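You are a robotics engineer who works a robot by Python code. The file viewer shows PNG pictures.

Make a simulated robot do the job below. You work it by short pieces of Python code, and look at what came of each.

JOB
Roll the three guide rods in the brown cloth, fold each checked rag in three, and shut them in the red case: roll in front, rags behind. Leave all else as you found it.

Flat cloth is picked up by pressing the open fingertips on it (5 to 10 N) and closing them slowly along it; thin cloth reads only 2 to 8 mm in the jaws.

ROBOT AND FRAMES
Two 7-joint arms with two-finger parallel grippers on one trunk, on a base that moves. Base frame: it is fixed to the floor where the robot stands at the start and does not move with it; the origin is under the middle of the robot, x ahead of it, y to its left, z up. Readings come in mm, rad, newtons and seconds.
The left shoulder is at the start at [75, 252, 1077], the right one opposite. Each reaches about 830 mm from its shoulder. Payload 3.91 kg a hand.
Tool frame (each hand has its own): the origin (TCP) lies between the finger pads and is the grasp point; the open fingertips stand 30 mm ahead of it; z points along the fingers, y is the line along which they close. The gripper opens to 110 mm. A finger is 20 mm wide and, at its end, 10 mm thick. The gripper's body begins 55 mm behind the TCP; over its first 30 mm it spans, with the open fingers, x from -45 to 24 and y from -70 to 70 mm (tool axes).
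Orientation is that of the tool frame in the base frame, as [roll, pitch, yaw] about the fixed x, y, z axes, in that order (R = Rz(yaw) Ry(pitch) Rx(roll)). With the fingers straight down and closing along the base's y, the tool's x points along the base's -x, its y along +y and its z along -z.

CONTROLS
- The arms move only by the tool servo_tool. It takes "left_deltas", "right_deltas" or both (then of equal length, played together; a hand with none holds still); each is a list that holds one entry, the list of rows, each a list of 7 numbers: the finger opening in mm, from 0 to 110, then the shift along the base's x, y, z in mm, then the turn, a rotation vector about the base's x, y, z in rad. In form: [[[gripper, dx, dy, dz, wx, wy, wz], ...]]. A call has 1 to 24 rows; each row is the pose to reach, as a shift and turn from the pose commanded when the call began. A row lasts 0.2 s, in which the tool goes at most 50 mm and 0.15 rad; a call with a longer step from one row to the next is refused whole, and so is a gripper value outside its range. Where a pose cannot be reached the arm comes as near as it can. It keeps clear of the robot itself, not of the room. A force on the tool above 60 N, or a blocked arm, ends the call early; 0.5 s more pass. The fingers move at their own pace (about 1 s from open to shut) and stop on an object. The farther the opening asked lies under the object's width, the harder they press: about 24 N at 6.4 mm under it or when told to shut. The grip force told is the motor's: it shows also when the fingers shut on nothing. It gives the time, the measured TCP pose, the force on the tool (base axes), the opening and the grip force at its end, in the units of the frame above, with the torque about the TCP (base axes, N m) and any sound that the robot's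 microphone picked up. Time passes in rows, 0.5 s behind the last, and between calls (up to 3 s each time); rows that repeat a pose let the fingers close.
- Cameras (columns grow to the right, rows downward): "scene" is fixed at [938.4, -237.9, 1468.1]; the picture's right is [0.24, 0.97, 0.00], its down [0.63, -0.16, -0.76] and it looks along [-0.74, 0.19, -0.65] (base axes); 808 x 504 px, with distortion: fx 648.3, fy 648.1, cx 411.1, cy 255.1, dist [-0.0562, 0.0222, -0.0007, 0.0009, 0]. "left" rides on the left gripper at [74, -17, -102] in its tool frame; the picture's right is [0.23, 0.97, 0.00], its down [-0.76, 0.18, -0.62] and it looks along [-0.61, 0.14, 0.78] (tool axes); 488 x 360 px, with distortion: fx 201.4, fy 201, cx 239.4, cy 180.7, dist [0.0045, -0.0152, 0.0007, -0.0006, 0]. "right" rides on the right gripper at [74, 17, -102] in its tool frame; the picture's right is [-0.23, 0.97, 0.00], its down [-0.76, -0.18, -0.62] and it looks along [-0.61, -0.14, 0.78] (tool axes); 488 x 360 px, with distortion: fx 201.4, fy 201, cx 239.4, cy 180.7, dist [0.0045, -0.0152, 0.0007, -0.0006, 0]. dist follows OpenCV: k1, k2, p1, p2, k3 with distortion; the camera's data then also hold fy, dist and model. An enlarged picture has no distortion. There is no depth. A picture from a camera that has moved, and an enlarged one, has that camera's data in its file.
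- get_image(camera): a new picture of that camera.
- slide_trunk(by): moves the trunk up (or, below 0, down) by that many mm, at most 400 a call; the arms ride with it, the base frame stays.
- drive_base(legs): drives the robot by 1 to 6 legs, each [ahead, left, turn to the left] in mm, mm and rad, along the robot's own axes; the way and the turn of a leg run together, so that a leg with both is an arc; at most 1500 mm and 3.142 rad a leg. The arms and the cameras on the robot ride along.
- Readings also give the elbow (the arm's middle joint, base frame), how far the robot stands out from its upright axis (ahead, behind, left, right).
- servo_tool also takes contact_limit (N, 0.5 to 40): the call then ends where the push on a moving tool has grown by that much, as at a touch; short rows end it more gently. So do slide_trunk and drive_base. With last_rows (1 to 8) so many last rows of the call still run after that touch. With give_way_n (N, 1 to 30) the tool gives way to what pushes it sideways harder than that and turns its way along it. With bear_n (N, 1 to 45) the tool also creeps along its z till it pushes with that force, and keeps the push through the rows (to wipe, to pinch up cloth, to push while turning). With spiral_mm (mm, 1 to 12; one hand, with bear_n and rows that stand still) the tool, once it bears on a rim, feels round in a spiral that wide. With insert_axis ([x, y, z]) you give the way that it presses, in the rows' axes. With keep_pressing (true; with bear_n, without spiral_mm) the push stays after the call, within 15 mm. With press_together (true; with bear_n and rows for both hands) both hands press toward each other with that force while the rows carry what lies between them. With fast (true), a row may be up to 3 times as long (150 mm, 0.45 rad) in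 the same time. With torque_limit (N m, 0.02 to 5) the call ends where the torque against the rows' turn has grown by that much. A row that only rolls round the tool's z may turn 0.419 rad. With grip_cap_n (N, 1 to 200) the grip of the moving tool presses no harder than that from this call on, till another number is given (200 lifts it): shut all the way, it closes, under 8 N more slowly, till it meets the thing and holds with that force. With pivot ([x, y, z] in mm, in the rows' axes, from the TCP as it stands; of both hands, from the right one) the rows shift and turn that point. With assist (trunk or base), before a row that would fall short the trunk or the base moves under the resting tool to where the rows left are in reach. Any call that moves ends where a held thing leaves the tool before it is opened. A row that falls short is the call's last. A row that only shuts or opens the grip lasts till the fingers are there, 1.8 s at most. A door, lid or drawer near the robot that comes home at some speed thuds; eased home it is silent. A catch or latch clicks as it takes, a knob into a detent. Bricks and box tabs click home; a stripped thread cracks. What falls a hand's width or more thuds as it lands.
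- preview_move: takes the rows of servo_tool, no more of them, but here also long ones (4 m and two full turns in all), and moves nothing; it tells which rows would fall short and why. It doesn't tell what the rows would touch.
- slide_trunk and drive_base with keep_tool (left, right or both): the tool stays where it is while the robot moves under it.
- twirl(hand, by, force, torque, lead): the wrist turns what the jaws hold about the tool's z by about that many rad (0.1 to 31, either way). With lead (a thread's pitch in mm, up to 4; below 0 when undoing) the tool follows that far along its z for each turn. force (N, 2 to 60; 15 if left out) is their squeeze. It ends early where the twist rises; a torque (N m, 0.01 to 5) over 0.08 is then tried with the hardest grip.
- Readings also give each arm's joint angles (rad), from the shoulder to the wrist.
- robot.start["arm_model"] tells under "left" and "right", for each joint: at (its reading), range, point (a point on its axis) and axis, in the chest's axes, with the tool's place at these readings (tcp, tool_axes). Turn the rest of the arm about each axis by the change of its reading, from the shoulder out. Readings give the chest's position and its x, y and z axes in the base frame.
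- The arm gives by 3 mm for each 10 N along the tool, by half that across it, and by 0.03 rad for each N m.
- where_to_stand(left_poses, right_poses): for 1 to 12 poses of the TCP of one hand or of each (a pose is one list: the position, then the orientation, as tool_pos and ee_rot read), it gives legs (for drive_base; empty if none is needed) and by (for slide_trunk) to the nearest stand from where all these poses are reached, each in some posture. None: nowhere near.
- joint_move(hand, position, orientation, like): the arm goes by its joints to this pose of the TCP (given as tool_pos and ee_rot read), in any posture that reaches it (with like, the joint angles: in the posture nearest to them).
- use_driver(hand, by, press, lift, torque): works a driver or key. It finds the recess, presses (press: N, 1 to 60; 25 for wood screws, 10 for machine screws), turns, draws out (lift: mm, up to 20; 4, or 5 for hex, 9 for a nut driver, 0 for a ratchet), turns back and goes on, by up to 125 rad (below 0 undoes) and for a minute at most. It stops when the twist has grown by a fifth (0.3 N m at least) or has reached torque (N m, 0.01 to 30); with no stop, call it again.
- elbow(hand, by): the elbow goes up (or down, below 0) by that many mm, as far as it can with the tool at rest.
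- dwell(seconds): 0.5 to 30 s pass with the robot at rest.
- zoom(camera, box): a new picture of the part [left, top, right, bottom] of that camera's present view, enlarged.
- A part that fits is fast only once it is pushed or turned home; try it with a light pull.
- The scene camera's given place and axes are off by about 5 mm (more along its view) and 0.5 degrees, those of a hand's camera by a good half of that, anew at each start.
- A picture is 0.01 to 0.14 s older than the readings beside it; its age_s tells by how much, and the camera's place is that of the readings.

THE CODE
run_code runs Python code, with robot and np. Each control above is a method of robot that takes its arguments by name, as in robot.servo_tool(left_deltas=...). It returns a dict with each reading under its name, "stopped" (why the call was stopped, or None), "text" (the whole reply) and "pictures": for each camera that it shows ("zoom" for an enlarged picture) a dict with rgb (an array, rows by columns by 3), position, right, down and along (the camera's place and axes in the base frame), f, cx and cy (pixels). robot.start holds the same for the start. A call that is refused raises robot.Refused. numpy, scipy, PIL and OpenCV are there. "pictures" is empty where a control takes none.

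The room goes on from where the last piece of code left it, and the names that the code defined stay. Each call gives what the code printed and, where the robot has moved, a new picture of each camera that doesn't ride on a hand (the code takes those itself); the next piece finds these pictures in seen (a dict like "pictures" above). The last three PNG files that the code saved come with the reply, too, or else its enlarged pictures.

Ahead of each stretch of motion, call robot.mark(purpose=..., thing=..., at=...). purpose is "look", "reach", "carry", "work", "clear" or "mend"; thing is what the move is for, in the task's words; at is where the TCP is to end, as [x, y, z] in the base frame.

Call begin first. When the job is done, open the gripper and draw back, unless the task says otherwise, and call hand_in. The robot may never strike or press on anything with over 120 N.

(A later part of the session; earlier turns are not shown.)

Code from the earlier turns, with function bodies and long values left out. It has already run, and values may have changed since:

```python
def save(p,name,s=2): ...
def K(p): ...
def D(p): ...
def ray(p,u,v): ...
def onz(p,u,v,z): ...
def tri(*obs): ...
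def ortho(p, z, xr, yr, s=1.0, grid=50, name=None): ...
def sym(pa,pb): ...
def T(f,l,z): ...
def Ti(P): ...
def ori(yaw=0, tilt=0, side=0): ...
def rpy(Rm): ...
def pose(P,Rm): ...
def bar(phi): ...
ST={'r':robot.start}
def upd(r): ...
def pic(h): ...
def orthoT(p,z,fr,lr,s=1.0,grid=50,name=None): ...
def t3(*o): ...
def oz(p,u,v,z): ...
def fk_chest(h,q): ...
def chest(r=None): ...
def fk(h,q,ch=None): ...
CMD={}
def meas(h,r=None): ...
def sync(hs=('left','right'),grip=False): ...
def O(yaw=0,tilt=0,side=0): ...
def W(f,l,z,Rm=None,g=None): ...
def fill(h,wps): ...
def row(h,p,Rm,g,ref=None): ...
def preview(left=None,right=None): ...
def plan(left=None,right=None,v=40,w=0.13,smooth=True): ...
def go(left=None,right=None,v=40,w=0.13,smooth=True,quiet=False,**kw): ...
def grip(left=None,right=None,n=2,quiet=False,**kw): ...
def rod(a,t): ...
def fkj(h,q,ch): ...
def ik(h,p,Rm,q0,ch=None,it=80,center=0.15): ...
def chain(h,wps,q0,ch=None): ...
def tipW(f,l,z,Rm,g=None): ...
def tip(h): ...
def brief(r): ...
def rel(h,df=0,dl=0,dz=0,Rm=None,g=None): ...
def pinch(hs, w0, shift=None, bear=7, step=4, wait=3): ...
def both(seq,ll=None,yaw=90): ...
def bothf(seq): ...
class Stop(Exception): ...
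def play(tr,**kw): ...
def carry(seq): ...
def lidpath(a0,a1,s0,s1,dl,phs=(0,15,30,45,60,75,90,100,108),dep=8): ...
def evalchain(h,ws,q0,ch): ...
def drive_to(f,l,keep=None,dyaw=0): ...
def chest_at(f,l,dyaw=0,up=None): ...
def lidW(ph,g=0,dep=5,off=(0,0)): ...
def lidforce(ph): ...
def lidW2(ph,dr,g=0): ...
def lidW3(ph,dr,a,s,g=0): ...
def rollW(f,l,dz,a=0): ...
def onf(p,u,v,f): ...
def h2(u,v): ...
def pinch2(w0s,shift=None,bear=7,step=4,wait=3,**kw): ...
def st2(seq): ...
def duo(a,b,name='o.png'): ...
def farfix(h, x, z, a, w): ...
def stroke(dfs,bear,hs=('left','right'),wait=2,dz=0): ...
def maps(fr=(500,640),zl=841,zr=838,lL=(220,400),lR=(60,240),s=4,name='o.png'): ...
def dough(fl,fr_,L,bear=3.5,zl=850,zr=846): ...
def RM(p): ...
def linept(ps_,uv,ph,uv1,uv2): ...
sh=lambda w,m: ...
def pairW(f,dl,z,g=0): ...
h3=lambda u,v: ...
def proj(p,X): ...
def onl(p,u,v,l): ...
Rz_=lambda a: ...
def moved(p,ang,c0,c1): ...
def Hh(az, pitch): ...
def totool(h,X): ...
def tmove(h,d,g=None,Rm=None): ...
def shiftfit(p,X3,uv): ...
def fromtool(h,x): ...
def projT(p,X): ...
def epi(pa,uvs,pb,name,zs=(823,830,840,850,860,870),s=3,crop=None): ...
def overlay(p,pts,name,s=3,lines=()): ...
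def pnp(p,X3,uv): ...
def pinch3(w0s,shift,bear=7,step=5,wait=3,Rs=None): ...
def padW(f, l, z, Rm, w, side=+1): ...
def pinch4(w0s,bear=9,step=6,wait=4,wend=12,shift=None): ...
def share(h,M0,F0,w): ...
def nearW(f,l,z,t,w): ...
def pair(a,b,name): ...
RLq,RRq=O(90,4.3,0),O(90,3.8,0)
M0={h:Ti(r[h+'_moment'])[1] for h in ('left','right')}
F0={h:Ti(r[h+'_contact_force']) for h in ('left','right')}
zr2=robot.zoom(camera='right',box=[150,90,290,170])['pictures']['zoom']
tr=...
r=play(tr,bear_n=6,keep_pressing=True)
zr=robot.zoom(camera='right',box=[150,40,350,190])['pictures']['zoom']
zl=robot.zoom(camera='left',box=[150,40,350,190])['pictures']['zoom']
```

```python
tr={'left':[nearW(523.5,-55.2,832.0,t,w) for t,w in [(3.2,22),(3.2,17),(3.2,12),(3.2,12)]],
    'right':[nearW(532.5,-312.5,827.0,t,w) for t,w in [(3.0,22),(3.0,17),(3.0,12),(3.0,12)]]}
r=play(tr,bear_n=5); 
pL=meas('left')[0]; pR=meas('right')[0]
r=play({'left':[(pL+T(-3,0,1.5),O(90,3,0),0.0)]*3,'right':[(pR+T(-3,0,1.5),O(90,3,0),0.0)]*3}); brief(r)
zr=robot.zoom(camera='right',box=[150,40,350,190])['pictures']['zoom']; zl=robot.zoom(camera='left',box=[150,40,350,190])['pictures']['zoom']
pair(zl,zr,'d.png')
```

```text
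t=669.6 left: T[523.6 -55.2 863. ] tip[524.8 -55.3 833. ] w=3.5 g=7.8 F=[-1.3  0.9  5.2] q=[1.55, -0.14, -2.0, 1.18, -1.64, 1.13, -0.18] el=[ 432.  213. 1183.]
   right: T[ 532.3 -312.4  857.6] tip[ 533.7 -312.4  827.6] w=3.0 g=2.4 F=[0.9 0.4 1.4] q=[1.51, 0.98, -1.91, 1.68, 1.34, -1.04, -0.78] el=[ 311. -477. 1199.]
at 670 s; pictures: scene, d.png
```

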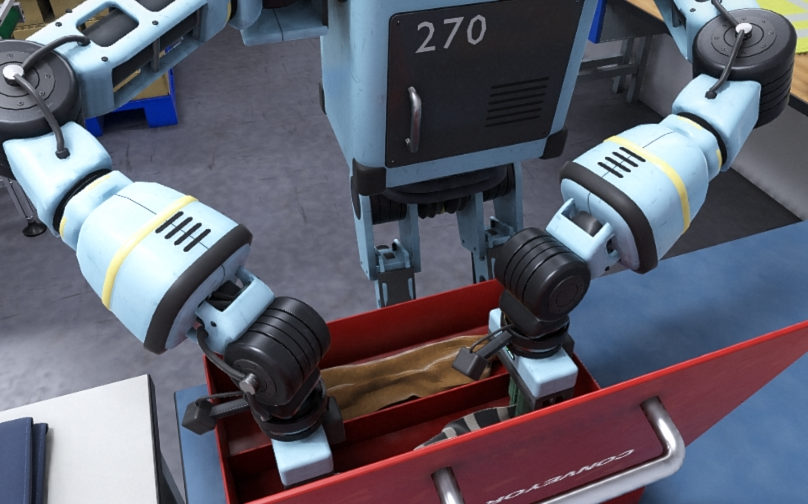

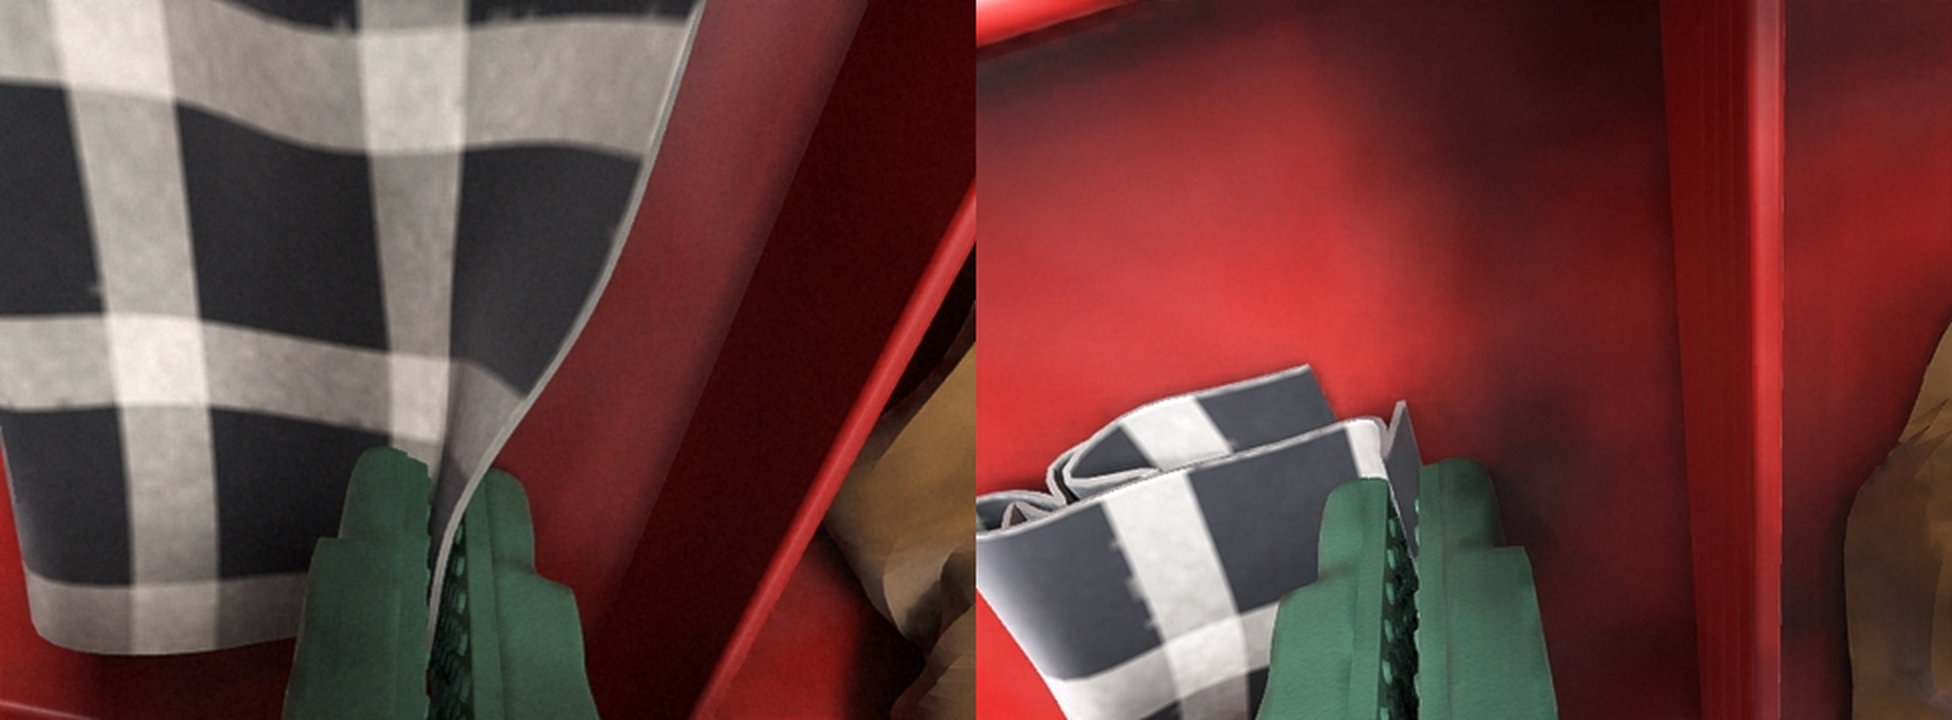

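```python
r=play({h:[(CMD[h][0]+T(0,0,0.8),CMD[h][1],g) for g in (8.0,0.0,0.0,0.0)] for h in ('left','right')}); brief(r)
zr=robot.zoom(camera='right',box=[150,40,350,190])['pictures']['zoom']; zl=robot.zoom(camera='left',box=[150,40,350,190])['pictures']['zoom']
pair(zl,zr,'d.png')
```

```text
t=670.9 left: T[523.1 -55.4 863.2] tip[524.4 -55.4 833.2] w=3.2 g=21.3 F=[-0.3  0.4  3.4] q=[1.55, -0.14, -2.0, 1.18, -1.64, 1.13, -0.17] el=[ 432.  213. 1183.]
   right: T[ 532.6 -312.5  857.5] tip[ 533.8 -312.5  827.5] w=2.4 g=23.9 F=[0.4 0.4 1.9] q=[1.51, 0.97, -1.91, 1.67, 1.34, -1.04, -0.79] el=[ 311. -475. 1199.]
at 671 s; pictures: scene, d.png
```

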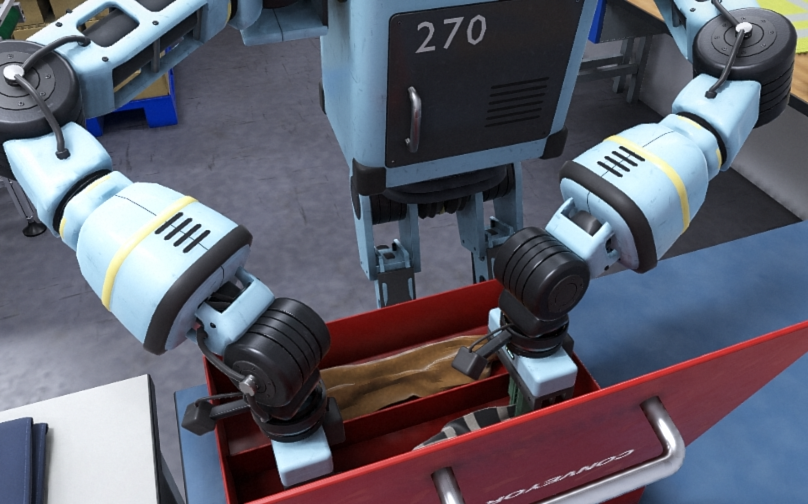

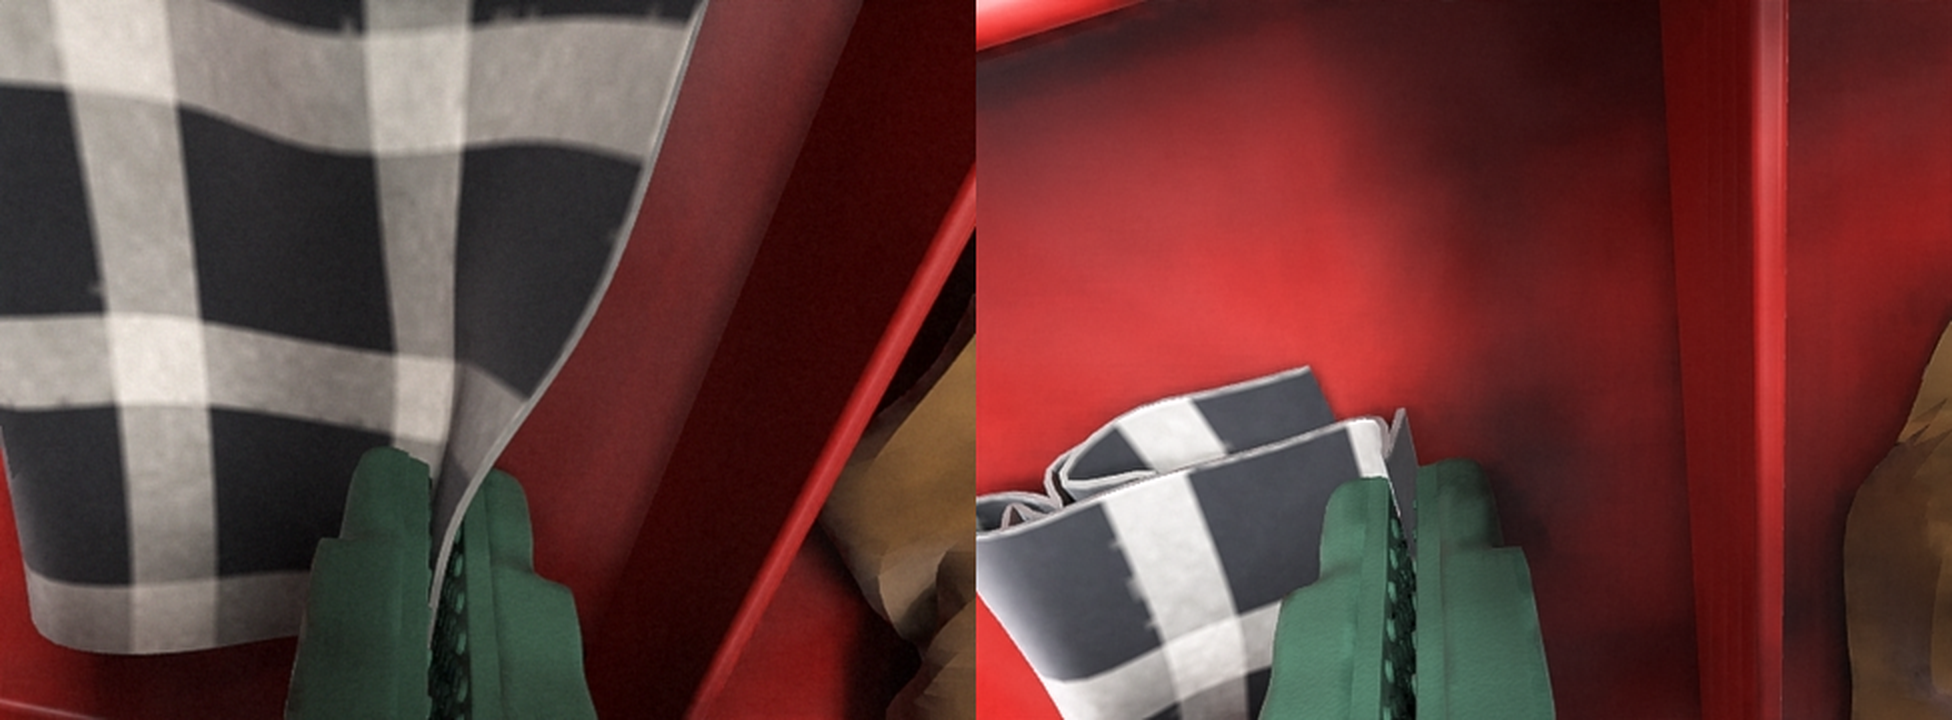

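```python
def both(path,ll,lr,g=0,dzl=3):
    wl=[tipW(f,ll if np.isscalar(ll) else ll[i],z+dzl,O(90,t,sl),g) for i,(f,z,t,sl,sr) in enumerate(path)]
    wr=[tipW(f,lr if np.isscalar(lr) else lr[i],z,O(90,t,sr),g) for i,(f,z,t,sl,sr) in enumerate(path)]
    return wl,wr
up=[(548,875,6,0,0),(575,980,12,-3,6),(610,1085,18,-6,12),(630,1128,20,-6,14)]
wl,wr=both(up,[-55,-54,-54,-54],[-313,-314,-315,-315])
dn=[(630,1113,20,-6,14),(519,1009,10,-3,8),(637,908,20,0,3),(552,845,24,0,0)]
wl2,wr2=both(dn,-54,-315)
preview(left=wl+wl2,right=wr+wr2); chain('left',wl+wl2,ST['r']['left_joint angles']); chain('right',wr+wr2,ST['r']['right_joint angles'])
```

```text
every row is in reach
   [545. -55. 908.] [ 1.47 -0.08 -1.72  1.23 -1.88  1.34 -0.2 ] err 0 margin 0.32 [ 432.  231. 1165.]
   [ 569.  -52. 1012.] [ 1.71 -0.02 -1.72  1.37 -1.76  1.34 -0.13] err 0 margin 0.38 [ 446.  251. 1243.]
   [ 601.  -51. 1116.] [ 1.91  0.01 -1.68  1.35 -1.66  1.34 -0.17] err 0 margin 0.41 [ 442.  260. 1311.]
   [ 620.  -51. 1159.] [ 1.98 -0.01 -1.67  1.27 -1.61  1.36 -0.24] err 0 margin 0.39 [ 437.  253. 1334.]
   [ 620.  -51. 1144.] [ 1.95 -0.01 -1.67  1.28 -1.64  1.35 -0.23] err 0 margin 0.39 [ 439.  254. 1324.]
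   [ 514.  -52. 1042.] [ 1.81  0.01 -1.73  1.57 -1.67  1.36  0.02] err 0 margin 0.41 [ 447.  260. 1276.]
   [627. -54. 939.] [ 1.52 -0.11 -1.7   1.08 -2.05  1.27 -0.26] err 0 margin 0.29 [ 433.  219. 1181.]
   [540. -54. 875.] [ 1.41 -0.06 -1.83  1.39 -2.29  1.3   0.09] err 0 margin 0.34 [ 425.  238. 1142.]
   [ 545. -313.  905.] [ 1.21  1.04 -1.37  1.75  1.2  -1.3  -0.84] err 0 margin 0.71 [ 280. -487. 1162.]
   [ 569. -317. 1009.] [ 1.36  1.12 -1.28  1.82  1.36 -1.34 -0.89] err 0 margin 0.67 [ 269. -503. 1200.]
   [ 601. -321. 1113.] [ 1.55  1.12 -1.24  1.75  1.52 -1.38 -0.94] err 0 margin 0.62 [ 276. -504. 1234.]
   [ 620. -322. 1155.] [ 1.66  1.09 -1.25  1.66  1.57 -1.41 -0.97] err 0 margin 0.60 [ 287. -498. 1250.]
   [ 620. -322. 1140.] [ 1.61  1.09 -1.23  1.67  1.55 -1.38 -0.97] err 0 margin 0.62 [ 286. -498. 1242.]
   [ 514. -319. 1038.] [ 1.34  1.26 -1.22  2.01  1.45 -1.39 -0.84] err 0 margin 0.50 [ 229. -524. 1215.]
   [ 627. -316.  936.] [ 1.16  0.96 -1.2   1.62  1.09 -1.17 -0.93] err 0 margin 0.84 [ 293. -474. 1149.]
   [ 540. -315.  872.] [ 0.84  1.1  -1.12  1.9   0.77 -1.07 -0.7 ] err 0 margin 0.61 [ 228. -499. 1125.]
at 671 s; pictures: scene
```

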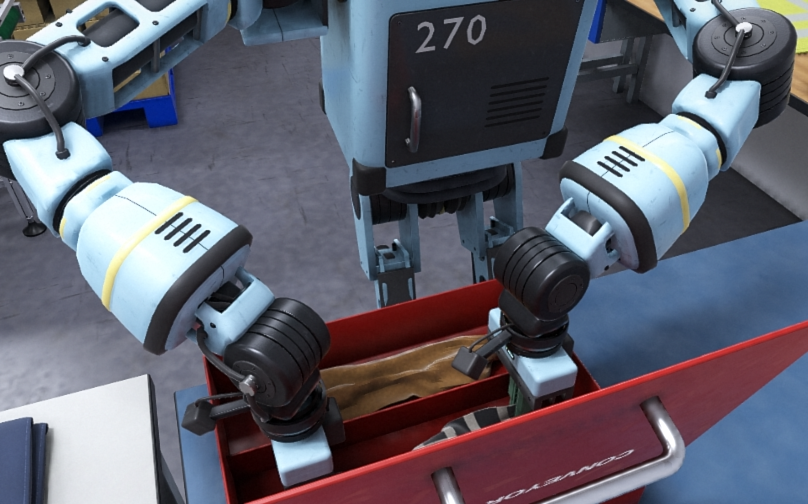

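```python
robot.mark(purpose='mend',thing='black checked rag (hang it out over the RAGS bay)',at=T(620,-54,1160).tolist())
up=[(548,875,6,0,0),(575,980,12,0,0),(610,1085,18,0,0),(630,1128,20,0,0)]
wl,wr=both(up,[-55,-54,-54,-54],[-313,-314,-315,-315])
rp=robot.preview_move(left_deltas=[[row('left',*x) for x in wl]],right_deltas=[[row('right',*x) for x in wr]]); print(rp['text'])
assert 'every row is in reach' in rp['text']
r=go(left=wl,right=wr,v=[12,22,22,12])
pl=pic('left'); pr=pic('right'); pair(pl,pr,'d.png')
```

```text
every row is in reach
t=675.1 left: T[ 617.4  -53.8 1156.5] tip[ 627.5  -53.9 1128.2] w=3.2 g=20.2 F=[-0.7  0.5  1.1] q=[2.02, -0.09, -1.75, 1.19, -1.54, 1.4, -0.29] el=[ 429.  229. 1347.]
   right: T[ 616.8 -316.2 1153.6] tip[ 626.8 -316.3 1125.3] w=2.4 g=23.9 F=[ 0.   0.1 -0.2] q=[1.96, 1.03, -1.65, 1.73, 1.49, -1.41, -0.87] el=[ 298. -486. 1297.]
at 675 s; pictures: scene, d.png
```

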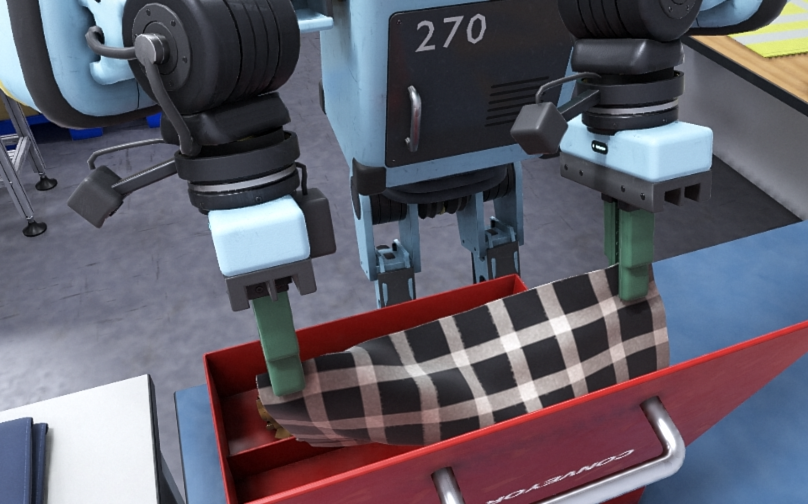

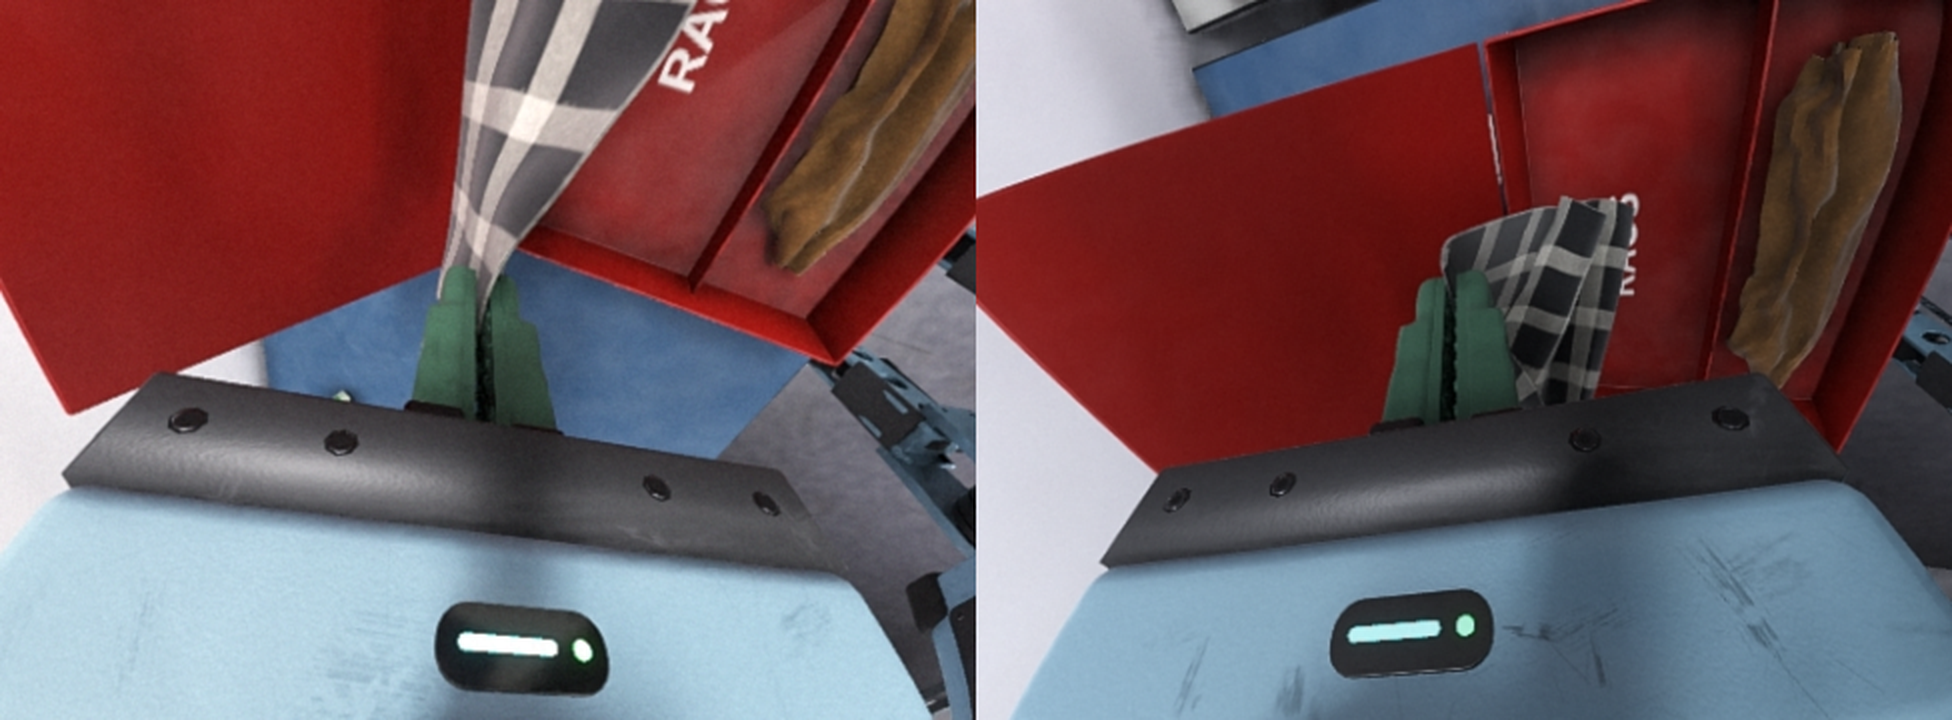

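```python
zr=robot.zoom(camera='right',box=[215,85,355,205])['pictures']['zoom']; save(zr,'z.png',3)
zs=robot.zoom(camera='scene',box=[240,230,690,470])['pictures']['zoom']; save(zs,'s.png',2)
for X in [(627,-335,830),(627,-30,830),(627,-335,900),(627,-335,1000),(560,-335,830)]: print(X,np.round(projT(zr,X))*3)
print(zr['rgb'].shape)
```

```text
(627, -335, 830) [ 807. -342.]
(627, -30, 830) [873. 873.]
(627, -335, 900) [ 747. -264.]
(627, -335, 1000) [615. -93.]
(560, -335, 830) [1197. -426.]
(360, 488, 3)
at 675 s; pictures: z.png, s.png
```

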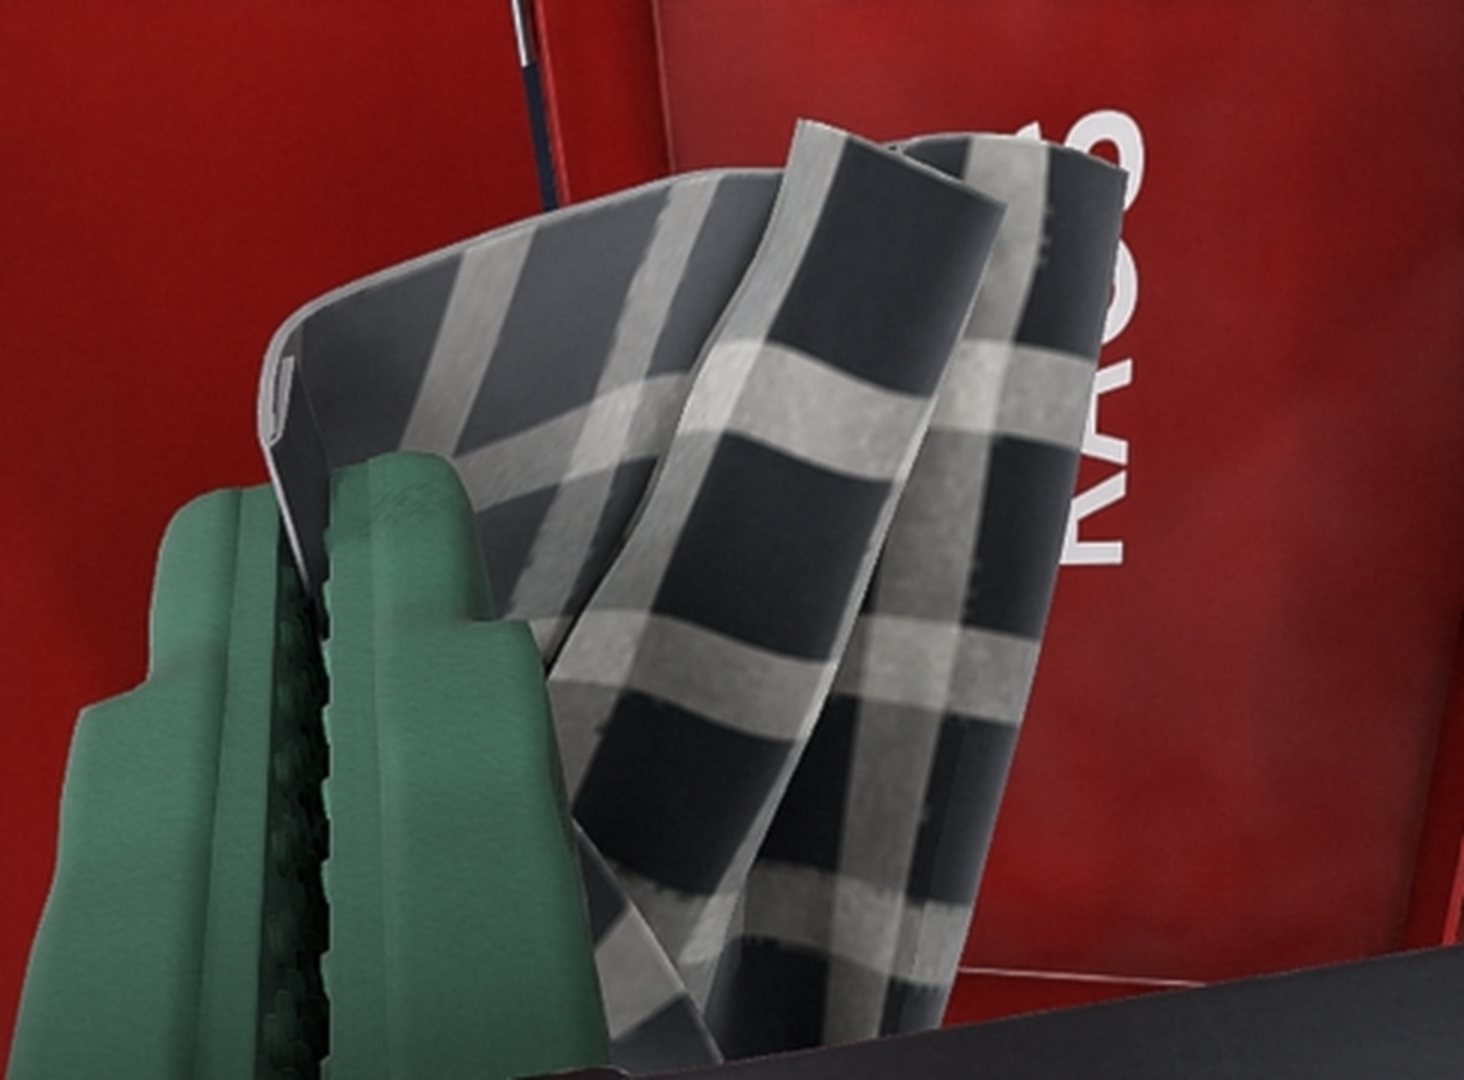

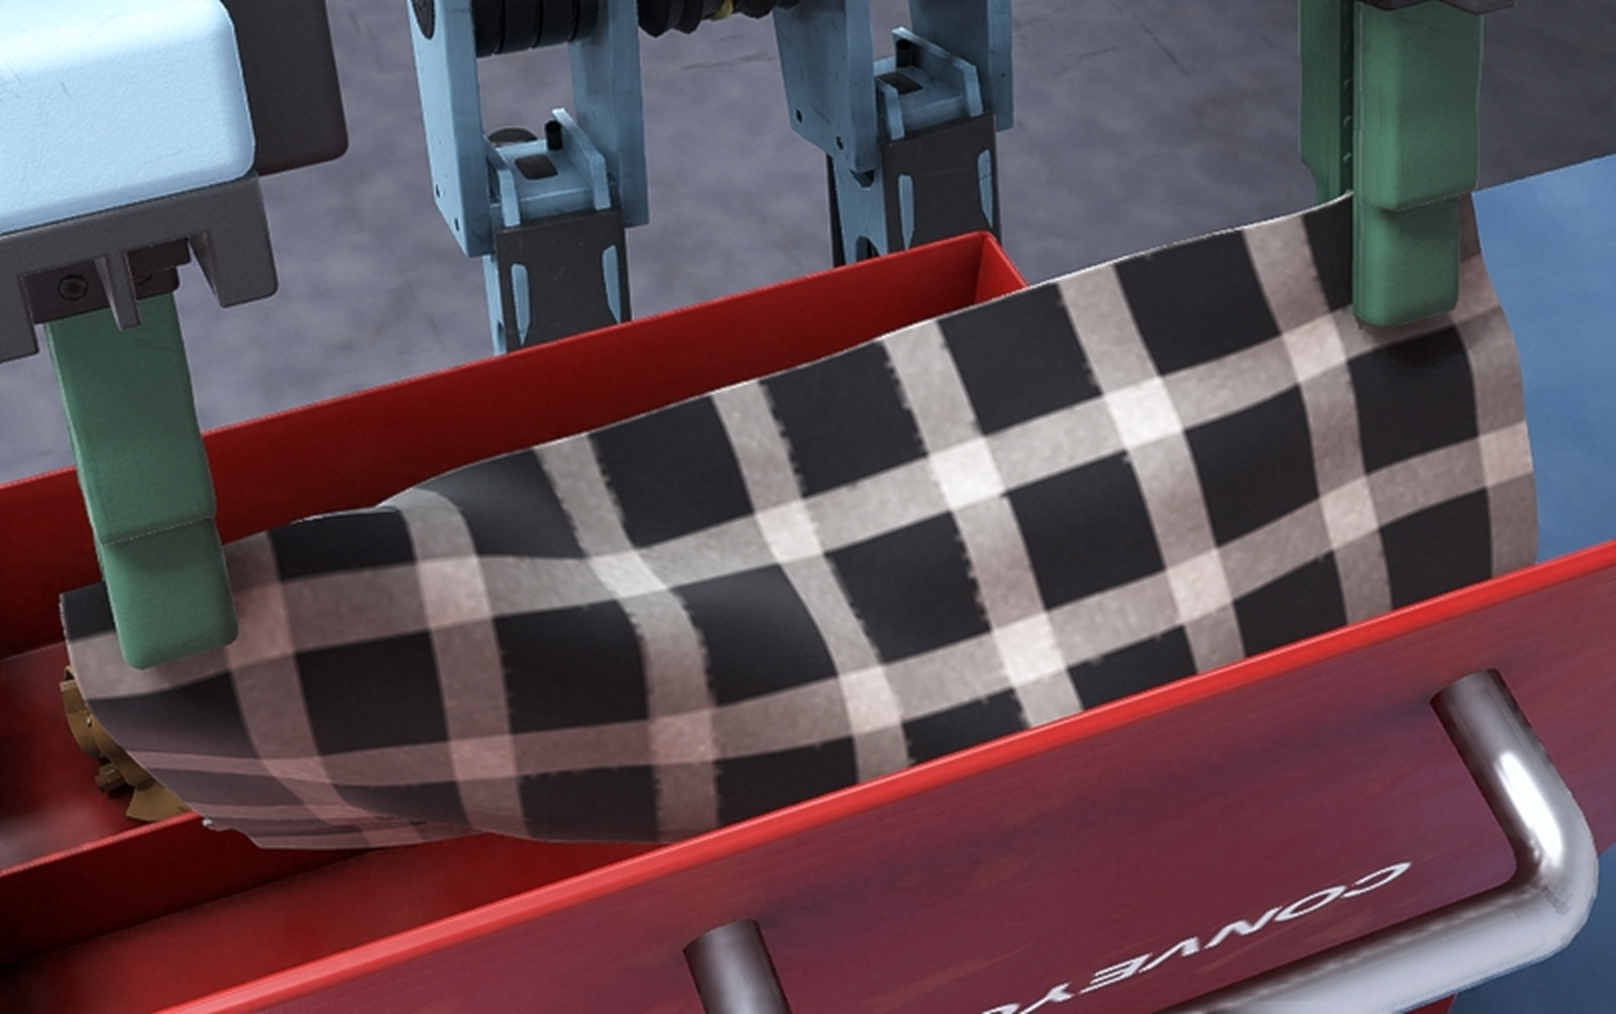

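```python
for nm,px in [('fold1 end',(1127,172)),('junction',(895,150)),('pleat',(1005,205)),('corner',(800,120)),('edge',(720,172))]:
    print(nm,[tuple(oz(zr,*h3(*px),z)) for z in (1050,1000,950)])
print(Ti(zr['position']))
print(t3((zr,*h3(1127,172)),(zs,*h2(208,825))))
print(t3((zr,*h3(895,150)),(zs,*h2(208,825))))
print(t3((zr,*h3(1005,205)),(zs,*h2(208,825))))
print(t3((zr,*h3(1127,172)),(zs,*h2(255,848))))
z2=robot.zoom(camera='right',box=[280,90,335,130])['pictures']['zoom']; save(z2,'z.png',2)
zs2=robot.zoom(camera='scene',box=[250,400,370,470])['pictures']['zoom']; save(zs2,'s.png',2)
zl=robot.zoom(camera='left',box=[180,0,380,160])['pictures']['zoom']; save(zl,'l.png',2)
```

```text
fold1 end [(np.float64(566.7), np.float64(-314.3), np.float64(1050.0)), (np.float64(566.8), np.float64(-295.2), np.float64(1000.0)), (np.float64(566.9), np.float64(-276.1), np.float64(950.0))]
junction [(np.float64(588.7), np.float64(-318.9), np.float64(1050.0)), (np.float64(594.5), np.float64(-301.1), np.float64(1000.0)), (np.float64(600.3), np.float64(-283.2), np.float64(950.0))]
pleat [(np.float64(578.1), np.float64(-312.1), np.float64(1050.0)), (np.float64(581.1), np.float64(-292.4), np.float64(1000.0)), (np.float64(584.2), np.float64(-272.8), np.float64(950.0))]
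corner [(np.float64(598.1), np.float64(-323.1), np.float64(1050.0)), (np.float64(606.2), np.float64(-306.3), np.float64(1000.0)), (np.float64(614.4), np.float64(-289.5), np.float64(950.0))]
edge [(np.float64(606.7), np.float64(-318.6), np.float64(1050.0)), (np.float64(617.1), np.float64(-300.7), np.float64(1000.0)), (np.float64(627.5), np.float64(-282.7), np.float64(950.0))]
[ 566.23773025 -388.6793445  1244.9       ]
(array([ 572.2, -304.9,  993. ]), [12.8, 12.8])
(array([ 594.3, -312.2, 1016.9]), [5.1, 5.1])
(array([ 584.8, -307. , 1009.3]), [11.1, 11.1])
(array([ 571.4, -296.3,  974.9]), [11.0, 11.0])
at 675 s; pictures: z.png, s.png, l.png
```

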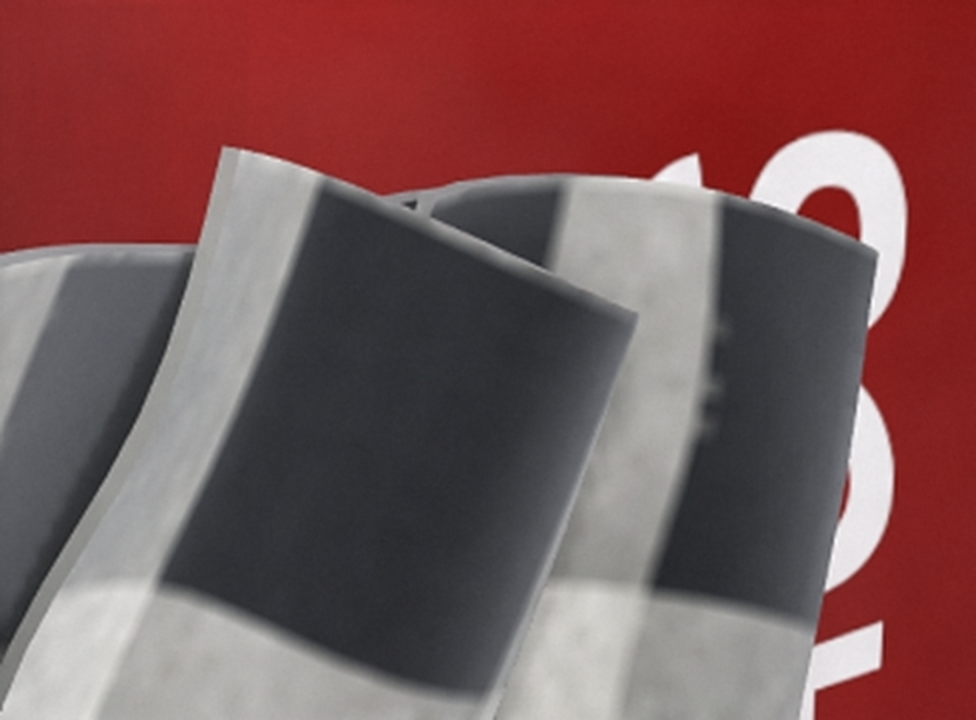

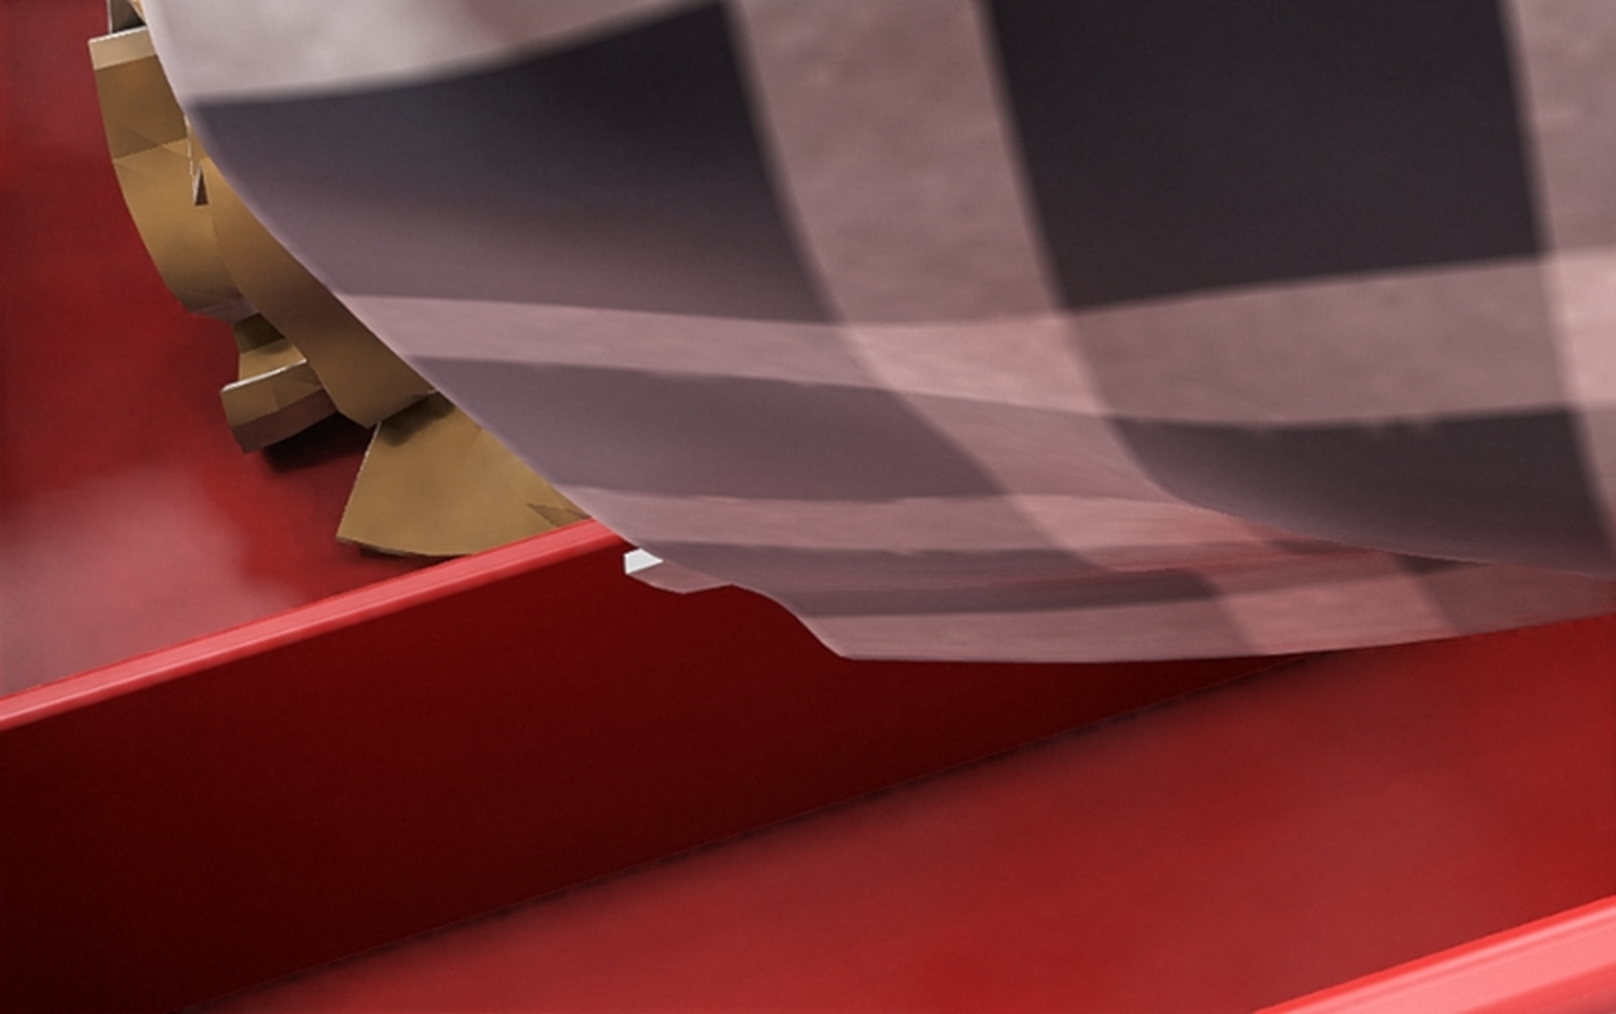

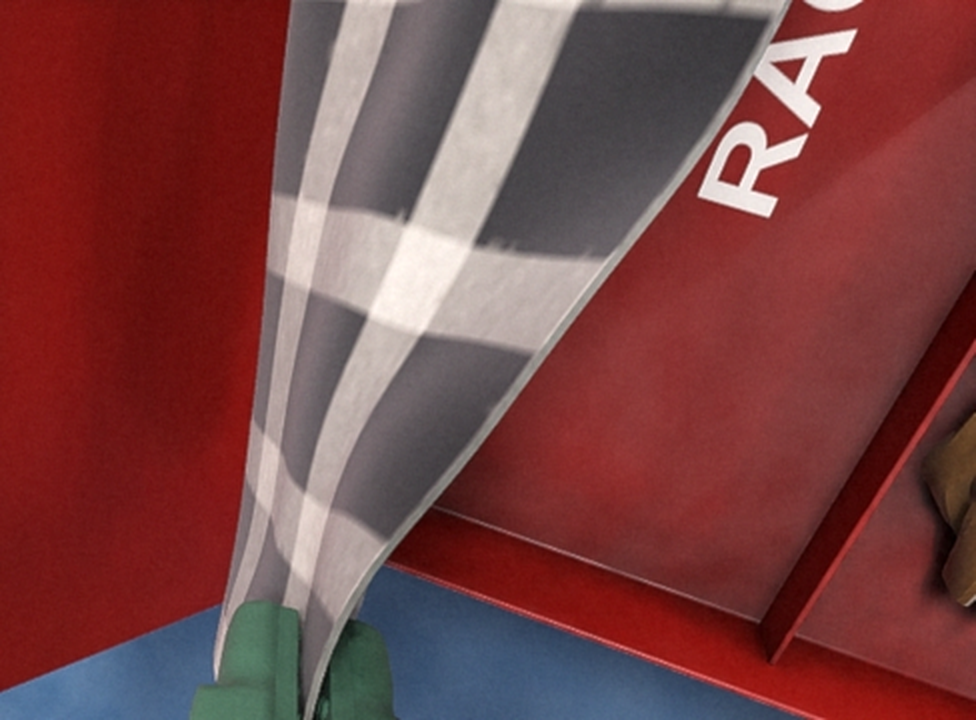

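```python
robot.mark(purpose='mend',thing='black checked rag (draw taut so the flap drops)',at=T(530,-52,1165).tolist())
wl,wr=both([(545,1138,35,0,0)],-52,-319)
rp=robot.preview_move(left_deltas=[[row('left',*x) for x in wl]],right_deltas=[[row('right',*x) for x in wr]]); print(rp['text'])
assert 'every row is in reach' in rp['text']
r=go(left=wl,right=wr,v=44,w=0.14)
pl=pic('left'); pr=pic('right'); pair(pl,pr,'d.png')
zr=robot.zoom(camera='right',box=[215,40,455,205])['pictures']['zoom']; save(zr,'z.png',3)
zs=robot.zoom(camera='scene',box=[240,190,660,470])['pictures']['zoom']; save(zs,'s.png',2)
```

```text
every row is in reach
t=676.9 left: T[ 524.5  -52.3 1164.2] tip[ 541.6  -52.4 1139.5] w=3.2 g=21.0 F=[-0.6 -0.   1.3] q=[2.19, -0.03, -1.8, 1.73, -1.74, 1.37, 0.23] el=[ 413.  248. 1398.]
   right: T[ 524.9 -320.2 1160.1] tip[ 541.8 -320.3 1135.3] w=2.4 g=24.0 F=[-0.  -0.3 -0.3] q=[1.96, 1.37, -1.61, 2.25, 1.26, -1.31, -0.66] el=[ 201. -535. 1275.]
at 679 s; pictures: scene, d.png, z.png, s.png
```

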